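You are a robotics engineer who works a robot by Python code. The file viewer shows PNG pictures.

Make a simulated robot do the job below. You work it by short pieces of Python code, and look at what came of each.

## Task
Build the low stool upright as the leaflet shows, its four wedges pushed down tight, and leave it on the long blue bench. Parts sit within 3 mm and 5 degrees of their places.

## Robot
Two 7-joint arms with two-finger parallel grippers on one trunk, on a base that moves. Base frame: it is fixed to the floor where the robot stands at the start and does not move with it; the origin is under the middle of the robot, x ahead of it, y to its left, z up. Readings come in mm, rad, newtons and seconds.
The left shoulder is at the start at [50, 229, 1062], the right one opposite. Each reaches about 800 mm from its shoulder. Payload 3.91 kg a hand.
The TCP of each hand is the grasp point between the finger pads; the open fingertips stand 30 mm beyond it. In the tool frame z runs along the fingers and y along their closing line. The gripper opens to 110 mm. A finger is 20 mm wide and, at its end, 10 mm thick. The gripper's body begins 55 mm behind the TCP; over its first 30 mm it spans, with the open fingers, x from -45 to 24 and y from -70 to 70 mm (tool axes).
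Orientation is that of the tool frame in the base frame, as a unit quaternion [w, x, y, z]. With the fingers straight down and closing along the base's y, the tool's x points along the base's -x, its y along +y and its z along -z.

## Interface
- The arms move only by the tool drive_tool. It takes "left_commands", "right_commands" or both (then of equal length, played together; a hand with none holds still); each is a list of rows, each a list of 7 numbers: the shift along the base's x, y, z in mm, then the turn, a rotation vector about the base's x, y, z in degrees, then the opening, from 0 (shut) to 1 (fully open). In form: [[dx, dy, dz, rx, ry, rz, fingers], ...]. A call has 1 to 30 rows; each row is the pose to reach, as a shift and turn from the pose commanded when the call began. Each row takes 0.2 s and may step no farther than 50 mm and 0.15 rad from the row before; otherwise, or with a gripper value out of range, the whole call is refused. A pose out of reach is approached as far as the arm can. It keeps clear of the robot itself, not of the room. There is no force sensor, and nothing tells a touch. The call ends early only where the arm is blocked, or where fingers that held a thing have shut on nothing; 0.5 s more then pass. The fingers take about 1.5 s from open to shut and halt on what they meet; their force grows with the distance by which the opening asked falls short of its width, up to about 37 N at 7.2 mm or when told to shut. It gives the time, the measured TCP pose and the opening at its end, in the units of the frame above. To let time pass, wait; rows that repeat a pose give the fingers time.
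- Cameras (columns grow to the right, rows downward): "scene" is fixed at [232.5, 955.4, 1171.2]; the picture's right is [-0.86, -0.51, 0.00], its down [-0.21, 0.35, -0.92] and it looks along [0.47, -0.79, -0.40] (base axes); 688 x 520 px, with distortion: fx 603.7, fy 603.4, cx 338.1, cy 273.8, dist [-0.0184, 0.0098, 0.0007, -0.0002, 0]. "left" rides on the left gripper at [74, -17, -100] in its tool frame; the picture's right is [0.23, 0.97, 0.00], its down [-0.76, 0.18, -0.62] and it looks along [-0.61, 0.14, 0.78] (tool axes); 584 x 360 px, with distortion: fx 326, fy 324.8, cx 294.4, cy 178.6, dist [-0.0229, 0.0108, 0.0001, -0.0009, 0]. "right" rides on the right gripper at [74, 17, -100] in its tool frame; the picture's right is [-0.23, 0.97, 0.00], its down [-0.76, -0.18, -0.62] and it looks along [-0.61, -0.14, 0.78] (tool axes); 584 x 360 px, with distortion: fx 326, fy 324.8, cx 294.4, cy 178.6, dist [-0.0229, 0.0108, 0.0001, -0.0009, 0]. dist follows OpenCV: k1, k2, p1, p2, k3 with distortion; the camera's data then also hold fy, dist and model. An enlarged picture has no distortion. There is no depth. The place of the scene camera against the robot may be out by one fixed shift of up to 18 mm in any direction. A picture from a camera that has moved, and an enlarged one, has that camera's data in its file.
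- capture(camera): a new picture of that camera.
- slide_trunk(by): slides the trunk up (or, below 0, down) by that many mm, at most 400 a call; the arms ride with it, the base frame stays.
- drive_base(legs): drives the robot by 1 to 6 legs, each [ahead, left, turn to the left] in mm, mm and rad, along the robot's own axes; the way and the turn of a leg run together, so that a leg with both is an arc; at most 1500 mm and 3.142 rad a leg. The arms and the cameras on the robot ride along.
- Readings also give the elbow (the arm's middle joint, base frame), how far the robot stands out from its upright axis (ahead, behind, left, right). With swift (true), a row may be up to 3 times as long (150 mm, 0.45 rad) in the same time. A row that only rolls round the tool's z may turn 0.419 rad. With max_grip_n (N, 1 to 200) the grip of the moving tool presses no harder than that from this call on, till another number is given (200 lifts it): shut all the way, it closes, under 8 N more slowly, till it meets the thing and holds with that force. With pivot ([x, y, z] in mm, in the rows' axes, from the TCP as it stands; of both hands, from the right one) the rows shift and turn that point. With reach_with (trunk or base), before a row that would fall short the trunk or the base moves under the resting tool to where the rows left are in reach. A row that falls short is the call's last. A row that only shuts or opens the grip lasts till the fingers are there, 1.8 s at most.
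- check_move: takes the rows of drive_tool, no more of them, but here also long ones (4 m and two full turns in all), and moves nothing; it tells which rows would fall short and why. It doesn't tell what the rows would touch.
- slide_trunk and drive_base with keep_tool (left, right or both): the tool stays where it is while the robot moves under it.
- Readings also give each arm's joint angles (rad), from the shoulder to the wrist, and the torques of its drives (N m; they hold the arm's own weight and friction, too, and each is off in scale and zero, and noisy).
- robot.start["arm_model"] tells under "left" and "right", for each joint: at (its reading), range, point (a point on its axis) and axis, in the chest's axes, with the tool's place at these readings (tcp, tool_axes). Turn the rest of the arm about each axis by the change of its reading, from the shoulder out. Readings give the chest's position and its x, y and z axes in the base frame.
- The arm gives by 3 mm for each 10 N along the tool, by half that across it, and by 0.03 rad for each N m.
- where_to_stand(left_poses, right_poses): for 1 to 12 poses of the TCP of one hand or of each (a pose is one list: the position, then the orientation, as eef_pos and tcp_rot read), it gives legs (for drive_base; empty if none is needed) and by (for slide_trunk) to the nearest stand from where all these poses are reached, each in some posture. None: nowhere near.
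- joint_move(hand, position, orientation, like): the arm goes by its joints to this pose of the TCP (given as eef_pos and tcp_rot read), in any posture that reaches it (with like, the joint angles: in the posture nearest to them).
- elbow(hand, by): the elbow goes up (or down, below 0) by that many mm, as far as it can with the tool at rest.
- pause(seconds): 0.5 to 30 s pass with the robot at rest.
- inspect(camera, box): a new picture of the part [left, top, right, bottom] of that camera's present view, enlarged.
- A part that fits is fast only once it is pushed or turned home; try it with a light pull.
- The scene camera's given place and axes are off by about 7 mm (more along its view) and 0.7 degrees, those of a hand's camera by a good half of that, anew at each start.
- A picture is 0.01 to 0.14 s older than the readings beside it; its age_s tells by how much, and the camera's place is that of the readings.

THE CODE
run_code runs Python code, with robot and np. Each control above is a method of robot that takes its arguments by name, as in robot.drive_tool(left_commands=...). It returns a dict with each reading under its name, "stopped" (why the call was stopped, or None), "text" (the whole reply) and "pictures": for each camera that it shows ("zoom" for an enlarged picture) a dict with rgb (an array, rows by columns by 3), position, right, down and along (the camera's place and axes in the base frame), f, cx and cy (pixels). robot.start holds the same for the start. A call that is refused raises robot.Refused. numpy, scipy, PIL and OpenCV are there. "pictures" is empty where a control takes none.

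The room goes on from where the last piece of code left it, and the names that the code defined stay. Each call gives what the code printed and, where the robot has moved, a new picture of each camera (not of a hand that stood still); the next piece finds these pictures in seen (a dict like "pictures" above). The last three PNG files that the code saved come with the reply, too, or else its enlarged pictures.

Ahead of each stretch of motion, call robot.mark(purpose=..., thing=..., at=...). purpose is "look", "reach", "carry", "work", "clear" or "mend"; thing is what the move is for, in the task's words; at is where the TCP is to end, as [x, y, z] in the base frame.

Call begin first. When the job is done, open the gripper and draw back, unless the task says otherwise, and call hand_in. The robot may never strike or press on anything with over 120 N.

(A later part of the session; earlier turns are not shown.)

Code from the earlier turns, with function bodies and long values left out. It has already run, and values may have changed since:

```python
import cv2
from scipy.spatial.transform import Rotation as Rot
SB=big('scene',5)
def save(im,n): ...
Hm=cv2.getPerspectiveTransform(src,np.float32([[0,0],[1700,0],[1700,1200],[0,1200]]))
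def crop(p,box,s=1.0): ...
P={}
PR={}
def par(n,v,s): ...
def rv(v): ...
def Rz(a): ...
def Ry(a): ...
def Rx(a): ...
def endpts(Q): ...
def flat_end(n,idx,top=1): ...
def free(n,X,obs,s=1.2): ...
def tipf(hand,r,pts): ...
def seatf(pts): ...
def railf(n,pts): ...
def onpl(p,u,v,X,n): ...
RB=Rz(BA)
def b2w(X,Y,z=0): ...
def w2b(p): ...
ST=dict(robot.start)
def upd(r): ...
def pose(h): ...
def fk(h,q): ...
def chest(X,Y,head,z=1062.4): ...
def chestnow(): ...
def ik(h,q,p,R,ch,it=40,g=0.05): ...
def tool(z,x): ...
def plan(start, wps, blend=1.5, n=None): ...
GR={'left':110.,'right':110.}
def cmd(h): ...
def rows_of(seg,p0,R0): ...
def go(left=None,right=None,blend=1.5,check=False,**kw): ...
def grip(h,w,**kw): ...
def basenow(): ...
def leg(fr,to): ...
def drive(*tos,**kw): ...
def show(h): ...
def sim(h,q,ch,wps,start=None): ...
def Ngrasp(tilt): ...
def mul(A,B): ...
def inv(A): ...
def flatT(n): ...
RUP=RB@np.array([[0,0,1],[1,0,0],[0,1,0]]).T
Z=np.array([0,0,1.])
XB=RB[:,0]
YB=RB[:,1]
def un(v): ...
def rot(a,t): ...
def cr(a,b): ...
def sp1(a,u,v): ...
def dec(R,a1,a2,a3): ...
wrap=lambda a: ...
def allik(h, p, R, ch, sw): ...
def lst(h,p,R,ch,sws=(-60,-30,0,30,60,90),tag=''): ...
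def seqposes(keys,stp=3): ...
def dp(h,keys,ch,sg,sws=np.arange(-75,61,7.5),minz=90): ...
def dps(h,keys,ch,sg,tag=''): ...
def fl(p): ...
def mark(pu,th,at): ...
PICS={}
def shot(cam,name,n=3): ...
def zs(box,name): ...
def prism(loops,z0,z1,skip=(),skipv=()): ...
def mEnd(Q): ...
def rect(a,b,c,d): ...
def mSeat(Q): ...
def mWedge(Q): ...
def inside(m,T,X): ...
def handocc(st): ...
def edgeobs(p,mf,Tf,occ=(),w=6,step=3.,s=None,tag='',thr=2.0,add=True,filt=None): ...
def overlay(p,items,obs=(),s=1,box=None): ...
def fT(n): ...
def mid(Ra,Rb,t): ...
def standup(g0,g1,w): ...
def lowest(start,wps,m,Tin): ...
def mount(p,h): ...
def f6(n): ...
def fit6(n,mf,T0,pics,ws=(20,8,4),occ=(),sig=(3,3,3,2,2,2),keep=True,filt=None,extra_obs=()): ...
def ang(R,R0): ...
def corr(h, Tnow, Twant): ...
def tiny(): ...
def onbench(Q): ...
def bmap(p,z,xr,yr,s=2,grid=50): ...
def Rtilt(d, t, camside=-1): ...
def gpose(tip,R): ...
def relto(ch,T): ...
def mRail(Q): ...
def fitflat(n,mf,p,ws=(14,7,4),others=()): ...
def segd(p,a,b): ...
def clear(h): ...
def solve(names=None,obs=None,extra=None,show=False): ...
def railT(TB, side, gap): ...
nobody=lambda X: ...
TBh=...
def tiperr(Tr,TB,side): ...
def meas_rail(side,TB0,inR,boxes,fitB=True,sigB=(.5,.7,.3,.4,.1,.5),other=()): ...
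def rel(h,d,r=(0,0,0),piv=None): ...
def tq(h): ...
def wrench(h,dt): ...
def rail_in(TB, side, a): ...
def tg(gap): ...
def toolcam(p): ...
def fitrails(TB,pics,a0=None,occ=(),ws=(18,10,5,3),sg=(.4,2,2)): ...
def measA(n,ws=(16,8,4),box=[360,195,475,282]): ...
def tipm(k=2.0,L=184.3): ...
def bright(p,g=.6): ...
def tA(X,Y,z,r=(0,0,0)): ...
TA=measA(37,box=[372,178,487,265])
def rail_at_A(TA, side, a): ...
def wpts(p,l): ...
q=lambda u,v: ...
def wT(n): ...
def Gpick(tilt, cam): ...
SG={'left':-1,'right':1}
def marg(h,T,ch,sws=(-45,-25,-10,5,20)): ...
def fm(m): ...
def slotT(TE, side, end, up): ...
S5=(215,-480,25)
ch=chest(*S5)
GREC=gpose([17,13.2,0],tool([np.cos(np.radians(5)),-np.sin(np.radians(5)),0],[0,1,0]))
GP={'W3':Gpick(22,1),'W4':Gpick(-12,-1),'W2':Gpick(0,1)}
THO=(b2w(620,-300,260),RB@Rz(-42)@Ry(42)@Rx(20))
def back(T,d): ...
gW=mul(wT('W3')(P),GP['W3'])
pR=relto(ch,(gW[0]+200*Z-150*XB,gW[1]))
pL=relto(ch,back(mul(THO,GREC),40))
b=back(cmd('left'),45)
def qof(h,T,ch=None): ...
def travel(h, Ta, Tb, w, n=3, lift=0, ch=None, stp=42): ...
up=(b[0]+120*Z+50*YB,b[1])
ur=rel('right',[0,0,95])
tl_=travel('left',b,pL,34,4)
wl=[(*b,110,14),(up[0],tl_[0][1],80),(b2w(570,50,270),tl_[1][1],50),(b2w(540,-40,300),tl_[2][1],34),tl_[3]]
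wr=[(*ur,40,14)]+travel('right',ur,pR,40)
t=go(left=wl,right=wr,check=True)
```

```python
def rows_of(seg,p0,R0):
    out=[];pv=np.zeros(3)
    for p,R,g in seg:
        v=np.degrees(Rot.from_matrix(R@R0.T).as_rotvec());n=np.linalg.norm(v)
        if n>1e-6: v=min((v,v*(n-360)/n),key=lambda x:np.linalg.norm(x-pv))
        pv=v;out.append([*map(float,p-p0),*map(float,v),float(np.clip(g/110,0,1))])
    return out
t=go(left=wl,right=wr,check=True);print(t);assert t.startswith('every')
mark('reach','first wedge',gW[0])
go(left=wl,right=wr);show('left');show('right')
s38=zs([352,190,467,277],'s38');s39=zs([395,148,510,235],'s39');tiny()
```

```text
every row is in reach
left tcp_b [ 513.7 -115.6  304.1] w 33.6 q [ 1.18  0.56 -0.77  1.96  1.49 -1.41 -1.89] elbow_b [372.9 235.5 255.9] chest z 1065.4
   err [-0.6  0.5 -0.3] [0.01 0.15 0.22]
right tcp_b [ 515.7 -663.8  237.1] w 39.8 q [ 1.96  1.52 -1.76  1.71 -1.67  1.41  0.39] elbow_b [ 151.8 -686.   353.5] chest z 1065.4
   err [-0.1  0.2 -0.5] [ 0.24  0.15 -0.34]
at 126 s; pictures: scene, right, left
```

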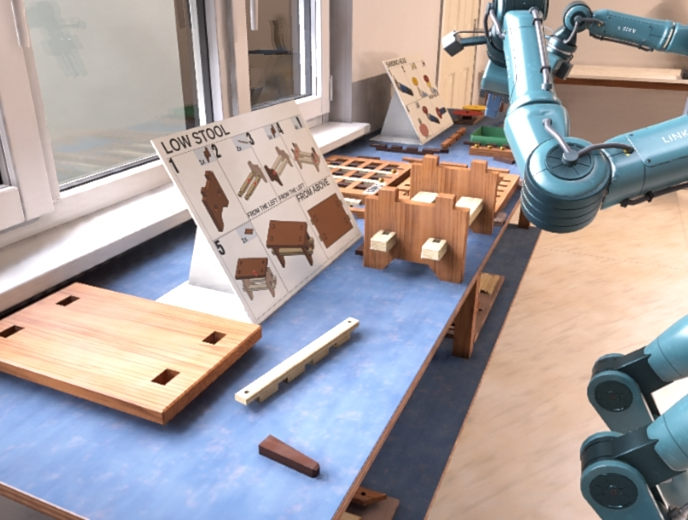

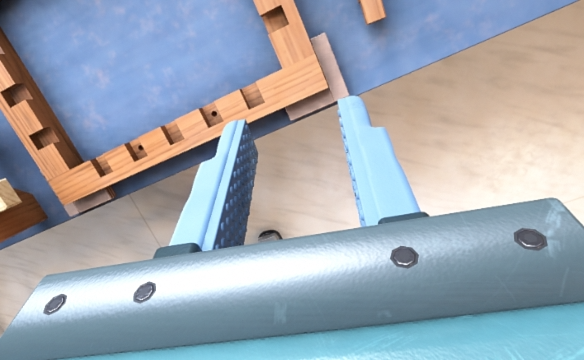

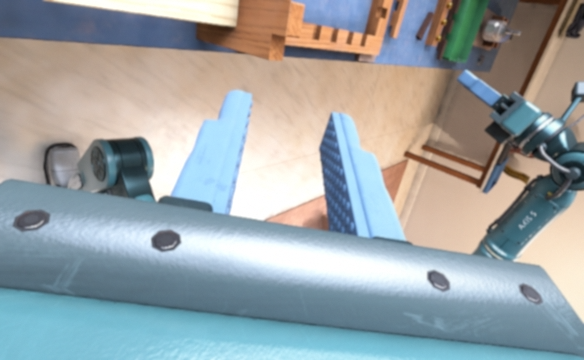

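```python
def rails(TA): return [(mRail(P),rail_at_A(TA,s,[0,0,0,0,0])) for s in(1,-1)]
def frame(n,TA0,TB0,pa=None,pb=None):
    pa=pa or zs([352,190,467,287],'sa%d'%n);pb=pb or zs([395,148,510,235],'sb%d'%n);z0=lambda T:(np.r_[T[0][:2],P['zb'][0]],T[1])
    TA,ea=fit6('_FA%d'%n,mEnd,z0(TA0),[pa],ws=(14,8,4),sig=(2,2,.02,.3,.03,.5),keep=False,occ=rails(TA0))
    TB,eb=fit6('_FB%d'%n,mEnd,z0(TB0),[pb],ws=(14,8,4),sig=(2,2,.02,.3,.03,.5),keep=False,occ=rails(TA0)+[(mEnd(P),TA)])
    print('A',w2b(TA[0]),ang(TA[1],RUP),'B',w2b(TB[0]),ang(TB[1],RUP));return TA,TB
TA,TB=frame(38,(b2w(612.8,-29.5),RUP),(b2w(612.5,-289),RUP),s38,s39)
drive(S5);show('left');show('right')
gW=mul(wT('W3')(P),GP['W3'])
t=go(right=[(*back(gW,50),36),(*gW,36)],check=True);print(t);assert t.startswith('every')
go(right=[(*back(gW,50),36)]);show('right')
def fitW(n,k,h='right'):
    p=shot(h,h[0].upper()+str(k));T,eo=fit6('_W%d'%k,mWedge,wT(n)(P),[p],ws=(20,10,4),sig=(2,2,.01,.01,.01,1.5),keep=False)
    save(overlay(p,[(mWedge(P),T)],eo,.6),'a.png');return T,p
TW,p=fitW('W3',40)
```

```text
_FA38 [-0.18  0.53 -0.   -0.08 -0.   -0.03] | pic shifts | n,med [(173, 0.07)]
_FB38 [ 0.46  0.55  0.   -0.11 -0.    0.01] | pic shifts | n,med [(143, 0.07)]
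A [612.6 -29.   -0. ] [-0.08 -0.   -0.03] B [ 613.  -288.4    0. ] [-0.11 -0.    0.01]
base [ 216.2 -493.1   24.7]
left tcp_b [ 607.2 -275.5  303.3] w 33.6 q [ 1.18  0.56 -0.77  1.96  1.49 -1.41 -1.89] elbow_b [333.3 -17.4 254. ] chest z 1065.9
right tcp_b [ 837.2 -772.5  238.6] w 39.8 q [ 1.96  1.52 -1.76  1.71 -1.67  1.41  0.39] elbow_b [ 517.7 -944.9  353.6] chest z 1065.9
every row is in reach
right tcp_b [ 969.5 -763.6   79.8] w 36.7 q [ 1.52  1.08 -1.83  0.97 -1.45  0.93  0.09] elbow_b [ 619.  -848.6  332.7] chest z 1065.9
   err [1.  1.  0.1] [-0.15  0.12 -0.29]
_W40 [0.85 0.15 0.   0.   0.   0.14] | pic shifts [0.01 0.   0.11 0.01 0.04 0.01] | n,med [(51, 0.24)]
at 131 s; pictures: scene, right, left, a.png
```

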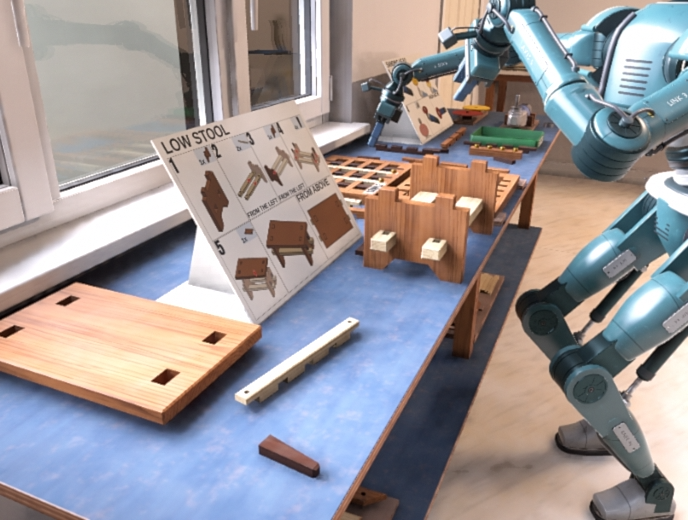

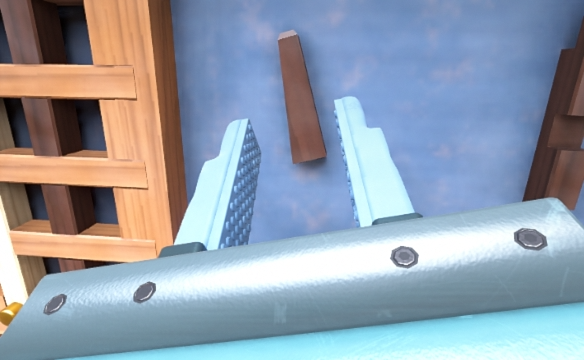

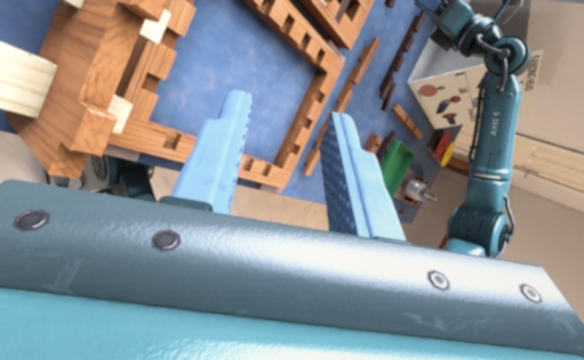

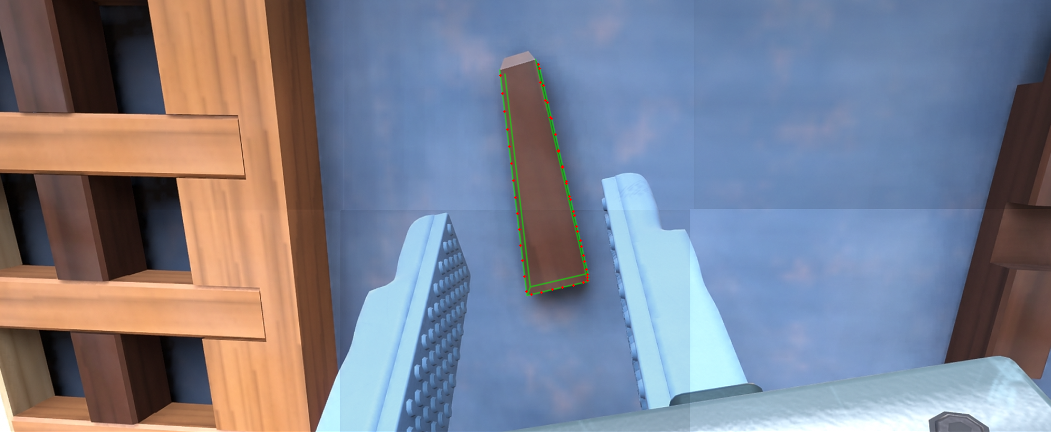

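```python
THO=mul(back(cmd('left'),-40),inv(GREC))
def pick_present(h,TW,p,Gp,THO,name,other=None):
    g=mul(mul(mul(TW,Gp),inv(toolcam(p))),cmd(h));g=((g[0]+mul(TW,Gp)[0])/2,mul(TW,Gp)[1])
    go(**{h:[(*g,36,14)]});grip(h,0);assert 11<ST[h+'_grip_width']<19
    ho=mul(THO,Gp);up=(g[0]+70*Z,g[1]);h2=(ho[0]+35*THO[1][:,0],ho[1])
    w={h:[(*up,0,25)]+travel(h,up,h2,0,3,35)+[(*ho,0,20)]}
    if other: w.update(other)
    t=go(check=True,**w);assert t.startswith('every'),t
    mark('carry',name,ho[0]);go(**w);show(h)
def meas_ho(k,T0):
    a=shot('right','R%d'%k);b=shot('left','L%d'%k)
    T,eo=fit6('_W%d'%k,mWedge,T0,[a,b],ws=(30,16,8,4),sig=(2,2,2,3,3,3),keep=False)
    save(np.hstack([overlay(a,[(mWedge(P),T)],eo[:1],1,[550,100,1250,720]),overlay(b,[(mWedge(P),T)],eo[1:],1,[550,100,1250,720])]),'a.png');return T,a,b
pick_present('right',TW,p,GP['W3'],THO,'first wedge')
TW,a,b=meas_ho(41,THO)
```

```text
right width 14.4
right tcp_b [ 652.6 -343.7  260. ] w 14.4 q [ 1.93  0.63 -1.75  1.84 -1.27  1.09  2.56] elbow_b [ 653.2 -728.2  433. ] chest z 1065.9
   err [-0.4 -0.4 -1.7] [-0.   -0.04 -0.11]
_W41 [ 0.78  0.68  0.94 -0.12  0.28 -0.13] | pic shifts [ 0.51  0.14  0.22 -0.01  0.07 -0.02] [ 0.28 -0.46  0.01  0.03  0.03  0.01] | n,med [(14, 0.35), (45, 0.27)]
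at 138 s; pictures: scene, right, a.png
```

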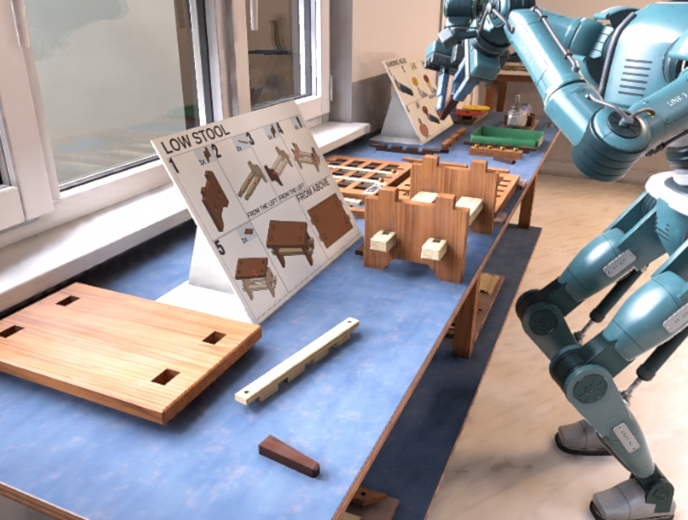

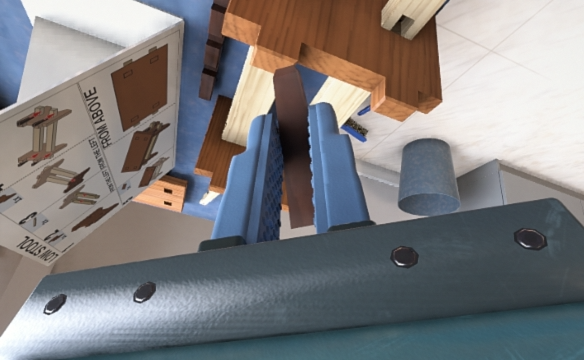

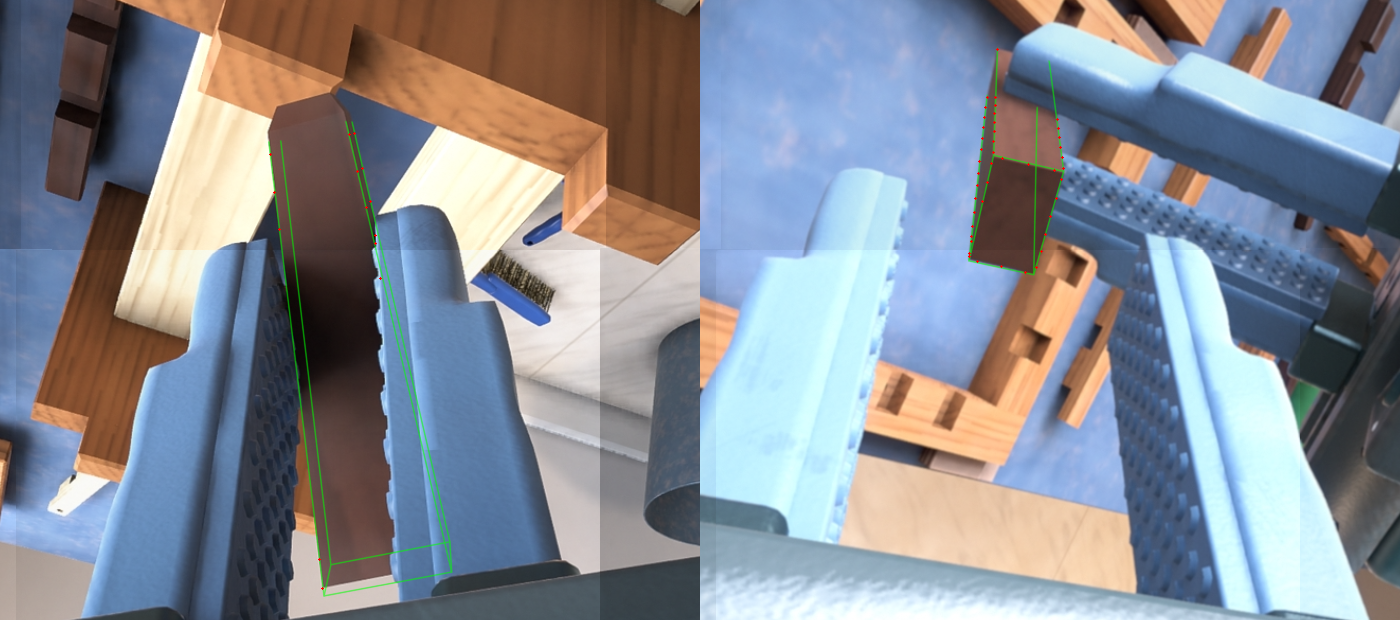

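```python
def take(h,TW,pic,name):
    o='left' if h=='right' else 'right'
    g=mul(mul(mul(TW,GREC),inv(toolcam(pic))),cmd(h))
    mark('reach',name,g[0]);go(**{h:[(*g,30,12)]});grip(h,0);assert 9.5<ST[h+'_grip_width']<13.5
    grip(o,36)
def to_slot(h,TE,side,end):
    s=1 if end=='A' else -1
    pre=mul(slotT(TE,side,end,73+8),GREC);pre=(pre[0]+s*3*YB,pre[1]);hi=(pre[0]+105*Z+s*14*YB,pre[1])
    c=cmd(h);return [(*c,0),(c[0]+3*Z,c[1],0,1.5)]+travel(h,c,hi,0,3,15)+[(pre[0]+40*Z+s*5*YB,pre[1],0,28),(*pre,0,14)],pre
take('left',TW,b,'first wedge')
wl,pre=to_slot('left',TA,1,'A')
br=back(cmd('right'),45);gW=mul(wT('W4')(P),GP['W4']);wr=[(*br,36,16)]+travel('right',br,back(gW,110),36,3,30)+[(*back(gW,50),36,20)]
t=go(left=wl,right=wr,check=True);print(t);assert t.startswith('every')
mark('carry','first wedge',pre[0]-55*Z)
go(left=wl,right=wr);show('left');show('right')
def meas_ins(h,k,TE,side,end,box=None,inW=None):
    p=shot(h,h[0].upper()+str(k));pics=[p]+([zs(box,'s%d'%k)] if box else [])
    TW0=mul(toolcam(p),inW or inv(GREC));Tr=rail_at_A(TE,side,[-.45,0,0,0,0]) if end=='A' else railT(TE,side,-.45)
    # camera against the frame
    par(p['id'],[0]*6,[1.2,1.2,1.2,.15,.15,.15]);par('_g',[0,0,0],[.3,.4,.2]);fr=lambda Q:(Tr[0]+RB@Q['_g'],Tr[1])
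    for w in(16,8,4):
        e1=edgeobs(p,mEnd,lambda Q:TE,[(mRail(P),Tr),(mWedge(P),TW0)],w=w,add=False);e2=edgeobs(p,mRail,fr,[(mEnd(P),TE),(mWedge(P),TW0)],w=w,add=False,filt=lambda X:(abs(X[:,0])>140)&(abs(X[:,0])<182))
        solve([p['id'],'_g'],[e for e in(e1,e2) if e])
    PR[p['id']]=(P[p['id']].copy(),np.array([.05]*3+[.01]*3));Tr=fr(P)
    TW,eo=fit6('_W%d'%k,mWedge,mul(toolcam(p),inW or inv(GREC)),pics,ws=(16,8,4),sig=(.6,1,1,1.5,.4,.4),keep=False,occ=[(mRail(P),Tr),(mEnd(P),TE)])
    S_=slotT(TE,side,end,0);S_=(S_[0]+P['_g'][0]*XB,S_[1]);d=mul(inv(S_),TW)
    print('head above rail %.1f | head off plate %.2f side %.2f | tip off plate %.2f side %.2f'%(-d[0][0],d[0][1],d[0][2],*(d[0]+69*d[1][:,0])[1:]),ang(TW[1],S_[1]),'rail',P['_g'].round(2).tolist())
    it=[(mWedge(P),TW),(mRail(P),Tr),(mEnd(P),TE)];ims=[overlay(p,it,[e1,e2,eo[0]],1.2,[600,0,1250,500])]
    if box: ims.append(overlay(pics[1],it[:1],eo[1:],600/pics[1]['rgb'].shape[0]+1e-9))
    save(np.hstack(ims),'a.png');return TW,S_,mul(inv(toolcam(p)),TW)
TW,S_,inW=meas_ins('left',42,TA,1,'A',[335,175,450,262])
```

```text
left width 10.8
right width 36.3
every row is in reach
left tcp_b [657.1  11.1 170.6] w 10.8 q [ 1.42  0.48 -1.14  0.85  1.32 -1.76 -1.68] elbow_b [364.2 -31.7 312.2] chest z 1066.1
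   err [-0.5  1.3  1.8] [-0.04 -0.12  0.11]
right tcp_b [ 805.6 -963.9   80.3] w 36.3 q [ 1.82  1.68 -2.05  1.27 -1.45  1.15 -0.37] elbow_b [ 478.7 -966.5  338.2] chest z 1066.1
   err [ 1.1  0.6 -1.8] [-0.14  0.27  0.02]
_W42 [ 0.07 -0.13 -1.5   0.95  0.36  0.05] | pic shifts [ 0.79 -0.58 -2.06  0.08 -0.01  0.08] | n,med [(22, 0.19), (36, 0.1)]
head above rail 80.0 | head off plate 3.53 side -0.39 | tip off plate 4.55 side -0.87 [0.85 0.39 0.11] rail [-0.15, -0.42, -0.03]
at 146 s; pictures: scene, right, left, a.png
```

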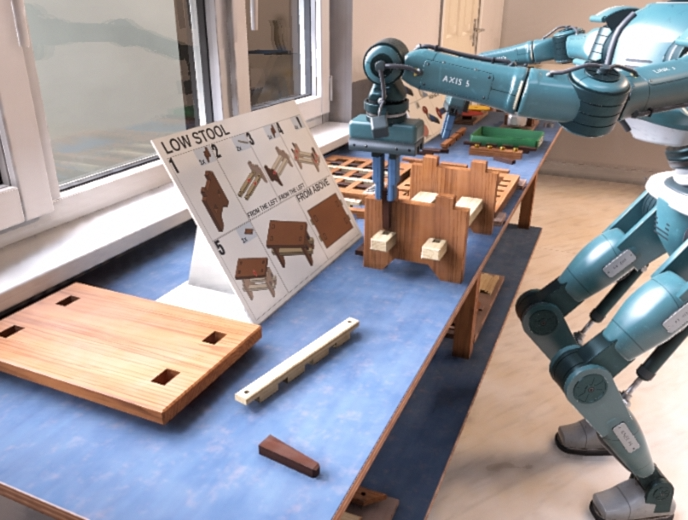

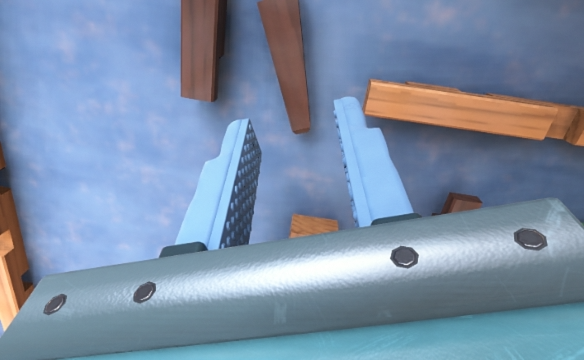

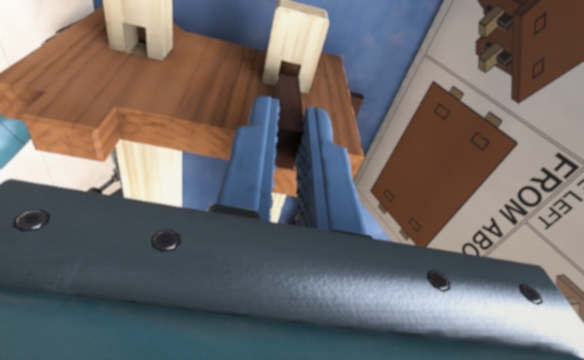

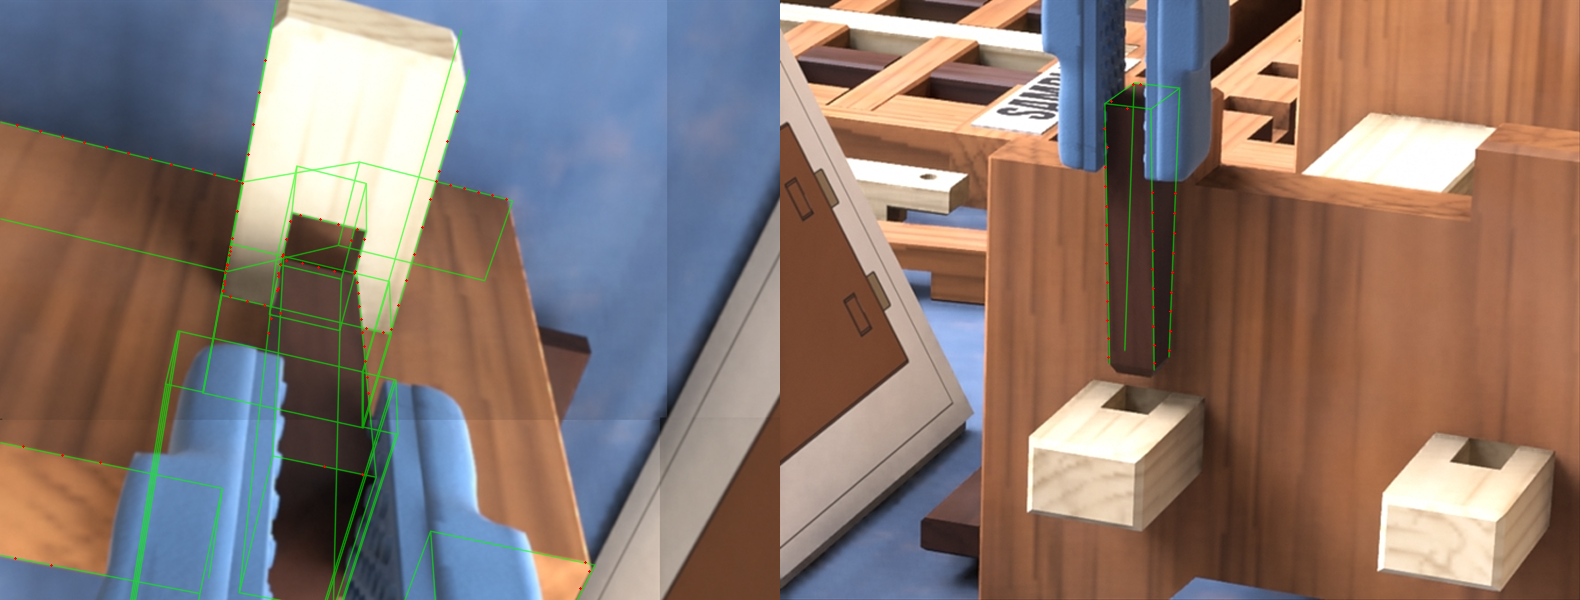

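```python
INS={}
def setins(h,TW,S_):
    c0=cmd(h);INS[h]=lambda up,off:mul(mul(mul(S_,(np.array([-up,off,0.]),np.eye(3))),inv(TW)),c0)
setins('left',TW,S_);f=INS['left']
mark('work','first wedge',f(22,0)[0])
go(left=[(*f(75,2),0,4),(*f(45,.5),0,8),(*f(32,.1),0,5)]);tl0=tq('left')
go(left=[(*f(20,0),0,3)]);show('left');print(wrench('left',tq('left')-tl0))
TW,S2_,_=meas_ins('left',43,TA,1,'A',[335,190,450,277],inW)
```

```text
left tcp_b [656.6   7.7 114.2] w 10.8 q [ 1.32  0.48 -1.14  0.85  1.29 -1.65 -1.69] elbow_b [360.9 -30.9 284.8] chest z 1066.2
   err [-1.3  1.2  5.6] [ 0.62 -0.2   0.25]
('F', array([-3.3, -2.1, -7.5]), 'M', '[-0.01 -0.86  0.13]')
_W43 [ 0.05 -0.32 -0.4  -0.03 -0.03 -0.09] | pic shifts [ 1.21 -0.05 -1.21 -0.05  0.02 -0.03] | n,med [(5, 0.03), (10, 0.14)]
head above rail 24.0 | head off plate 0.28 side -0.31 | tip off plate 1.15 side 0.01 [ 0.73 -0.27  0.13] rail [0.06, -0.16, -0.07]
at 150 s; pictures: scene, left, a.png
```

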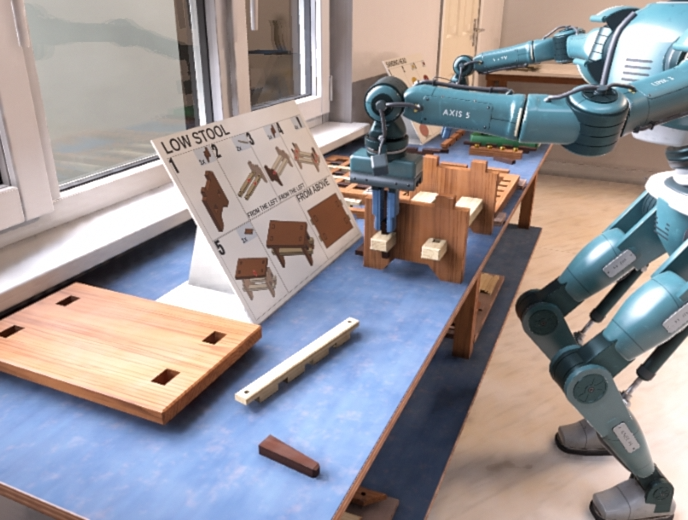

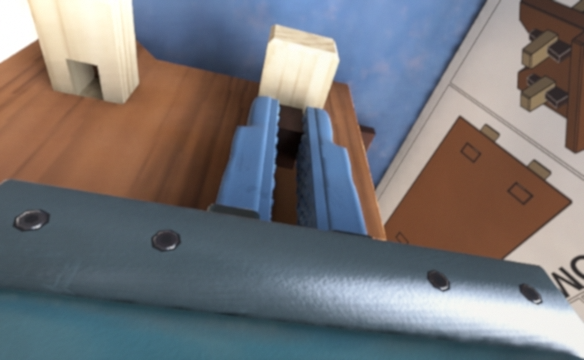

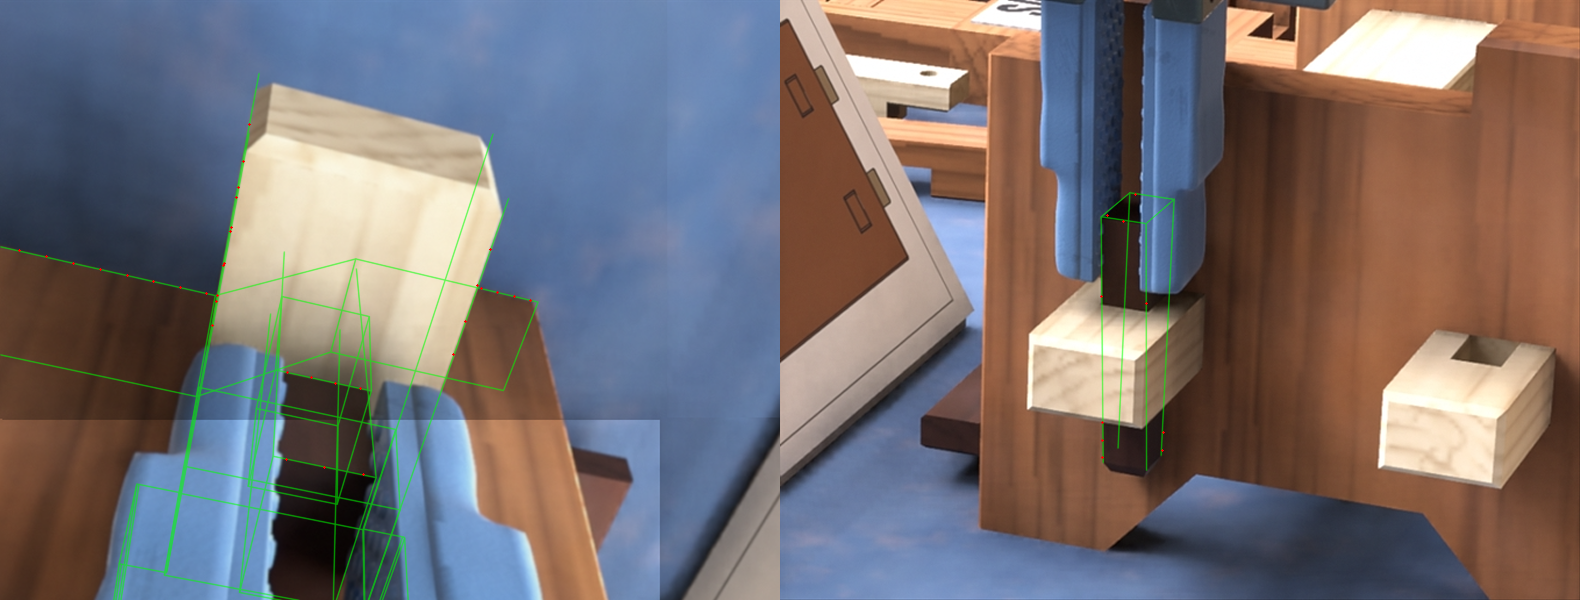

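```python
zL=zs([235,200,350,287],'zL')
Kz=np.array([[SB['f']/zL['f'],0,SB['cx']-zL['cx']*SB['f']/zL['f']],[0,SB['f']/zL['f'],SB['cy']-zL['cy']*SB['f']/zL['f']],[0,0,1]])
M=np.array([[2.5,0,-440*2.5],[0,2.5,-690*2.5],[0,0,1]])@Hm@Kz
im=cv2.warpPerspective(zL['rgb'],M,(1550,1180),flags=cv2.INTER_CUBIC);save((255*(im/255.)**.75).astype(np.uint8),'a.png')
```

```text
at 150 s; pictures: a.png
```

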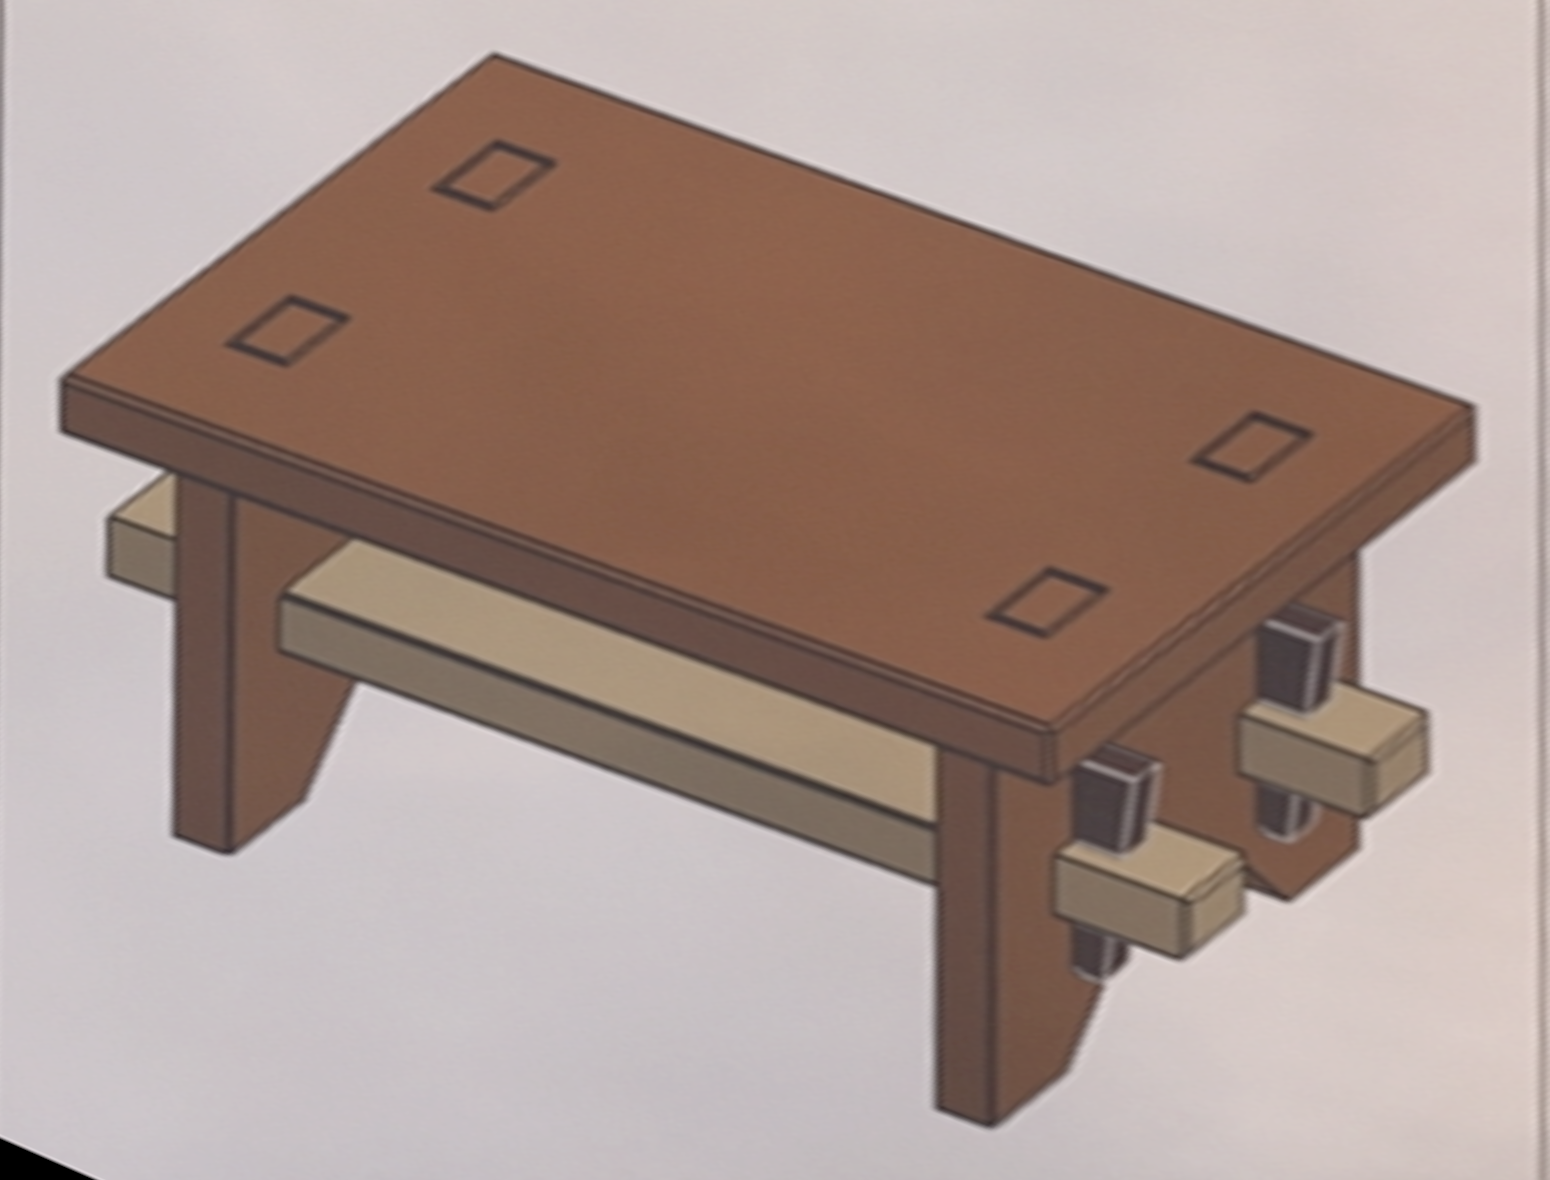

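```python
def wfull():
    l,h,t,T,L=P['wedge'];m=prism([np.array([[0,0],[l,0],[l,t],[0,h]])],-T/2,T/2);return m
s43=PICS['s43']
save(np.hstack([overlay(bright(s43,.45),[(wfull(),slotT(TA,1,'A',24))]+rails(TA)[:1],[],4.5,[230,140,380,430]),crop(bright(s43,.45),[230,140,380,430],4.5)['rgb']]),'a.png')
```

```text
at 150 s; pictures: a.png
```

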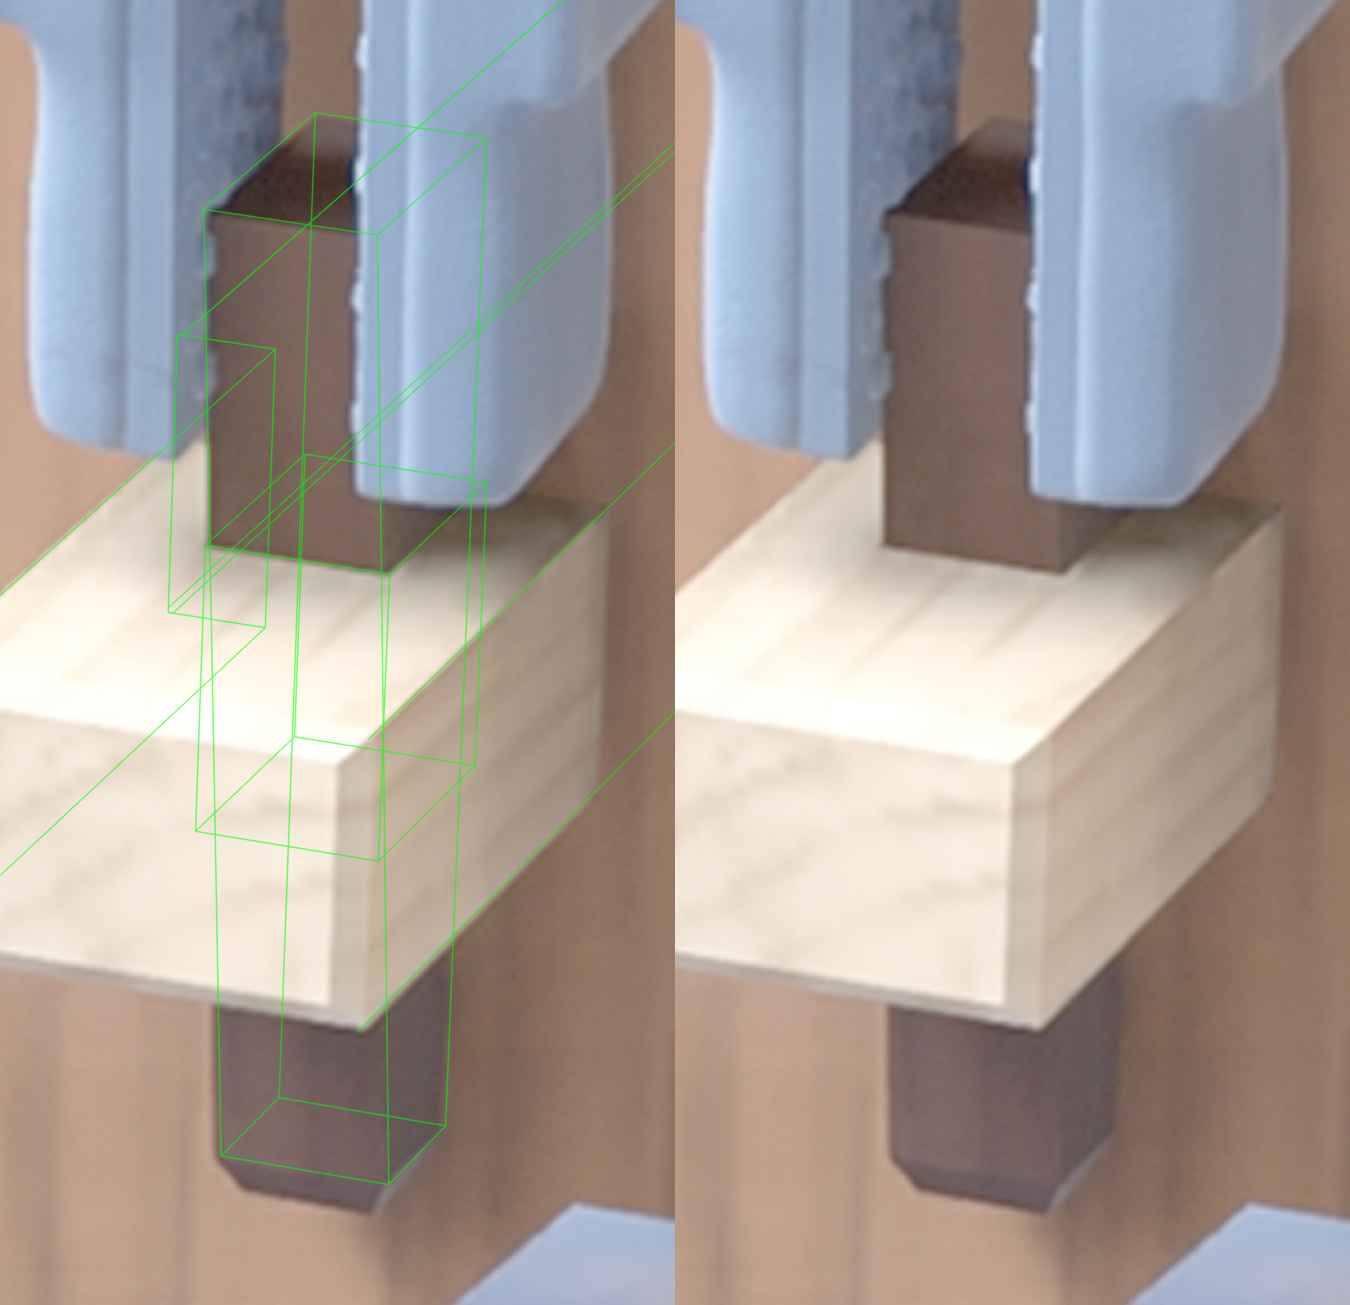

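```python
def shift(p0,p1,box,m=25):
    g=lambda p:cv2.cvtColor(bright(p,.5)['rgb'],cv2.COLOR_RGB2GRAY).astype(np.float32);x0,y0,x1,y1=box
    r=cv2.matchTemplate(g(p1)[y0-m:y1+m,x0-m:x1+m],g(p0)[y0:y1,x0:x1],cv2.TM_CCOEFF_NORMED);j,i=np.unravel_index(r.argmax(),r.shape)
    sub=lambda a,b,c:.5*(a-c)/(a-2*b+c);j=min(max(j,1),2*m-1);i=min(max(i,1),2*m-1)
    return round(float(i-m+sub(*r[j,i-1:i+2])),2),round(float(j-m+sub(*r[j-1:j+2,i])),2),round(float(r.max()),2)
go(left=[(*f(27,0),0,3)]);show('left');print(wrench('left',tq('left')-tl0))
s44=zs([335,190,450,277],'s44')
def cmpA(s):
    for n,bx in dict(wedge=[272,380,325,418],rail=[205,280,270,365],foot=[165,425,290,482],nearrail=[505,340,640,430],tenon=[172,35,215,70]).items():print(n,shift(s43,s,bx),'px; 3.15 px = 1 mm')
cmpA(s44);save(np.hstack([s43['rgb'],s44['rgb']]),'a.png')
```

```text
left tcp_b [658.9   7.1 113.9] w 10.8 q [ 1.32  0.48 -1.14  0.85  1.29 -1.66 -1.69] elbow_b [358.9 -32.5 283.4] chest z 1066.0
   err [ 0.9  0.6 -1.7] [ 0.47 -0.04  0.15]
('F', array([-4.7,  0. ,  7.5]), 'M', '[ 0.09 -0.73  0.16]')
wedge (-1.62, -2.8, 0.99) px; 3.15 px = 1 mm
rail (-1.83, -3.45, 0.99) px; 3.15 px = 1 mm
foot (-2.95, -1.52, 0.94) px; 3.15 px = 1 mm
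nearrail (-2.3, -1.77, 1.0) px; 3.15 px = 1 mm
tenon (-0.52, -3.0, 0.97) px; 3.15 px = 1 mm
at 151 s; pictures: scene, a.png
```

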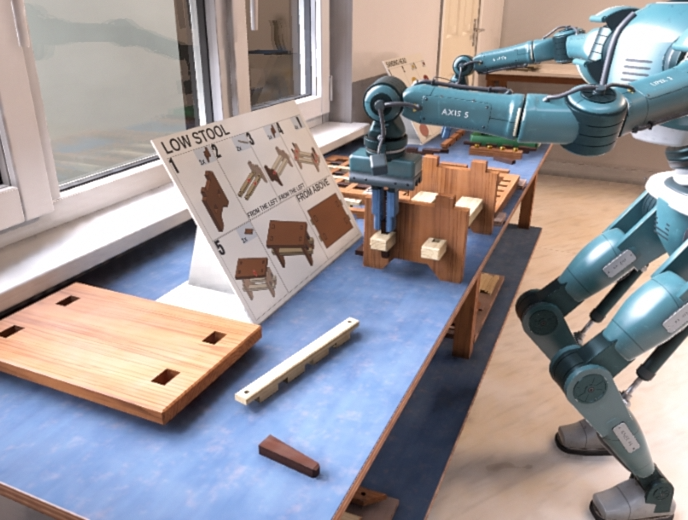

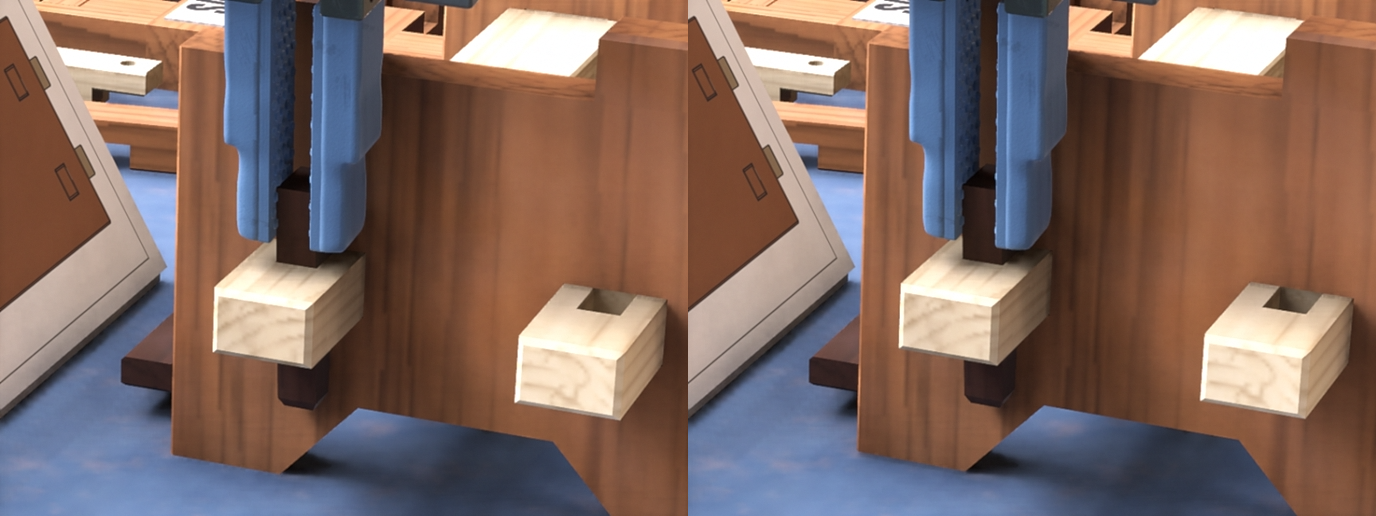

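```python
pts=[((-140,-90,0),(174,834)),((-120,-90,0),(231,853)),((120,-90,0),(936,1107)),((140,-90,0),(993,1127)),((140,-54,0),(1069,1073)),((-120,-54,0),(305,800)),((140,54,0),(1288,899)),((140,90,0),(1361,847)),
((-169.5,-104.5,130),(62,430)),((169.5,-104.5,130),(1050,783)),((169.5,104.5,130),(1476,461)),((-120,-67,55),(279,653)),((-120,-67,75),(280,597)),((140,-60,75),(1056,856)),((140,-60,55),(1055,915)),((140,30,75),(1239,715)),((140,30,55),(1238,772)),((182.5,-60,55),(1179,959)),((182.5,30,55),(1363,818))]
A_=np.array([[*p,1] for p,q in pts]);B_=np.array([q for p,q in pts],float);Aff=np.linalg.lstsq(A_,B_,rcond=None)[0];print(Aff.round(2).tolist(),abs(A_@Aff-B_).max())
outs=[]
for up in(24,27):
    s=5;x0,y0=1030,720;c=cv2.warpAffine((255*(im/255.)**.6).astype(np.uint8),np.array([[s,0,-x0*s],[0,s,-y0*s]],float),(800,1400),flags=cv2.INTER_CUBIC)
    m=wfull();V=np.c_[139.8+m['V'][:,1],-45+m['V'][:,2],75+up-m['V'][:,0],np.ones(8)]@Aff
    for a_,b_ in m['E']:cv2.line(c,tuple(((V[a_]-[x0,y0])*s).astype(int)),tuple(((V[b_]-[x0,y0])*s).astype(int)),(0,255,0),1)
    for z in(55,75):
        V=np.array([[140,-60,z,1],[182,-60,z,1]])@Aff;cv2.line(c,tuple(((V[0]-[x0,y0])*s).astype(int)),tuple(((V[1]-[x0,y0])*s).astype(int)),(0,255,0),1)
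    outs.append(c)
save(cv2.resize(np.hstack(outs),None,fx=.75,fy=.75,interpolation=cv2.INTER_AREA),'a.png')
```

```text
[[2.93, 1.05], [2.04, -1.56], [0.01, -3.03], [767.27, 840.68]] 4.744166283085292
at 151 s; pictures: a.png
```

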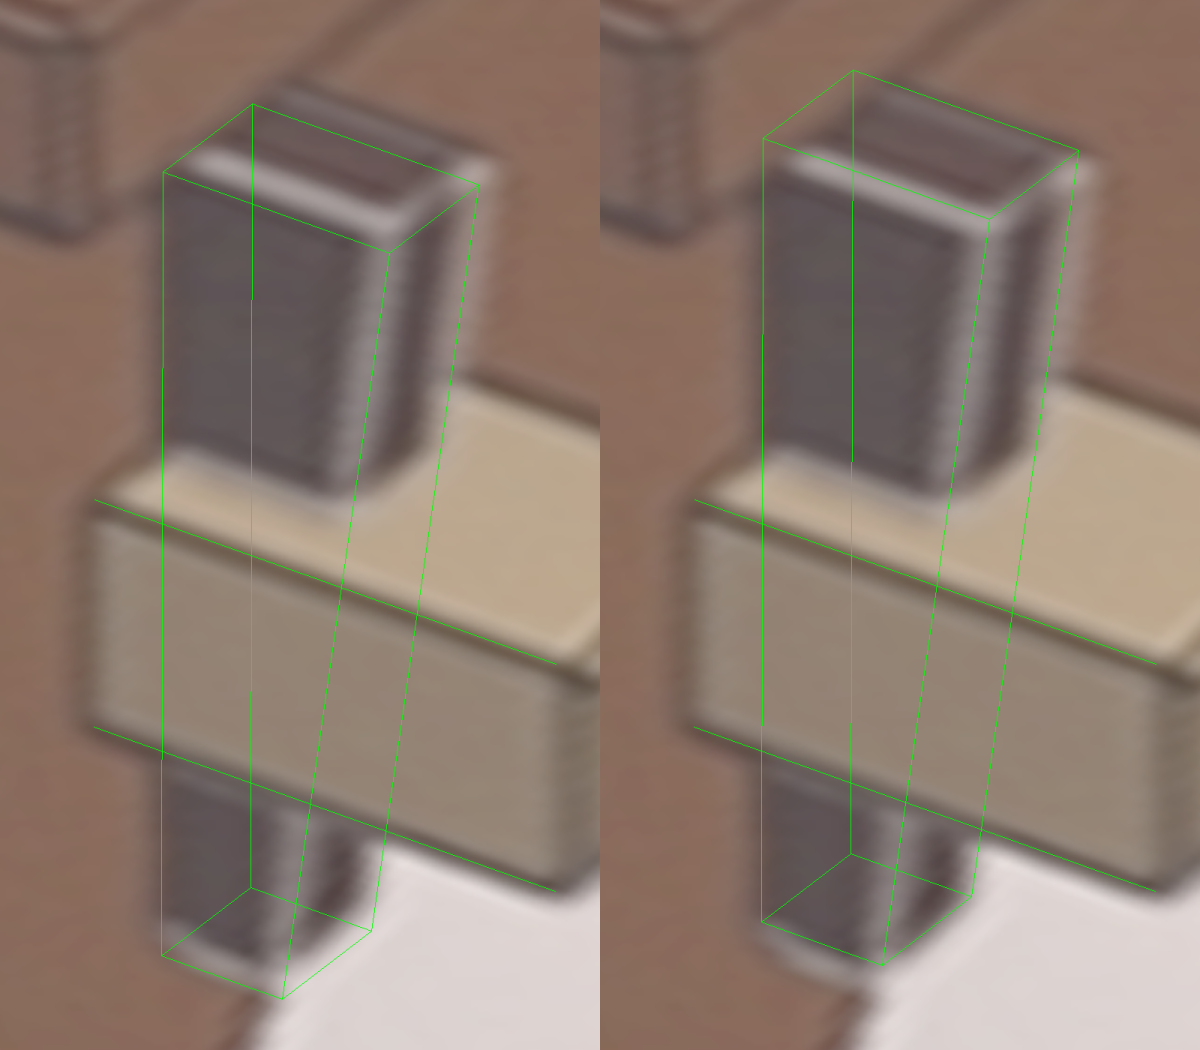

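```python
go(left=[(*f(23,0),0,3)],blend=.5)
def leave(h,f,end,dest,name):
    s=1 if end=='A' else -1
    mark('clear',name,f(130,12)[0]);grip(h,30)
    a=f(60,6);b=f(150,12);return [(*a,30,18),(*b,30)]+travel(h,b,dest,34,3,20)
wl=leave('left',f,'A',back(mul(THO,GREC),40),'first wedge')
TW,p=fitW('W4',45)
def pick_present(h,TW,p,Gp,THO,name,other=None,ret=False):
    g=mul(mul(mul(TW,Gp),inv(toolcam(p))),cmd(h));g=((g[0]+mul(TW,Gp)[0])/2,mul(TW,Gp)[1])
    w={h:[(*g,36,14)]};w.update(other or {});t=go(check=True,**w);assert t.startswith('every'),t
    mark('reach',name,g[0]);go(**w);grip(h,0);assert 11<ST[h+'_grip_width']<19
    ho=mul(THO,Gp);up=(g[0]+70*Z,g[1]);h2=(ho[0]+35*THO[1][:,0],ho[1])
    w={h:[(*up,0,25)]+travel(h,up,h2,0,3,45)+[(*ho,0,20)]}
    t=go(check=True,**w);assert t.startswith('every'),t
    mark('carry',name,ho[0]);go(**w);show(h)
print(w2b(mul(THO,GP['W4'])[0]),w2b(back(mul(THO,GP['W4']),190)[0]))
pick_present('right',TW,p,GP['W4'],THO,'second wedge',dict(left=wl))
TW,a,b=meas_ho(46,THO)
```

```text
left width 29.8
_W45 [ 1.54  0.85 -0.    0.    0.   -0.49] | pic shifts [ 0.02  0.09 -0.03 -0.    0.07  0.03] | n,med [(37, 0.72)]
[ 662.1 -352.2  249.7] [ 727.4 -498.2  352.2]
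right width 14.1
right tcp_b [ 661.9 -353.4  248.4] w 14.1 q [ 1.69  0.85 -1.7   1.8  -0.73  0.77 -1.25] elbow_b [ 648.4 -788.4  369.3] chest z 1063.2
   err [-0.2 -1.1 -1.3] [-0.19  0.14 -0.19]
_W46 [ 0.84 -1.39 -1.28 -2.95  2.77  2.73] | pic shifts [ 0.28 -0.29  0.46  0.01  0.03  0.01] [ 0.47  0.33  0.17 -0.05  0.06  0.02] | n,med [(26, 0.25), (42, 0.34)]
at 161 s; pictures: scene, right, left, a.png
```

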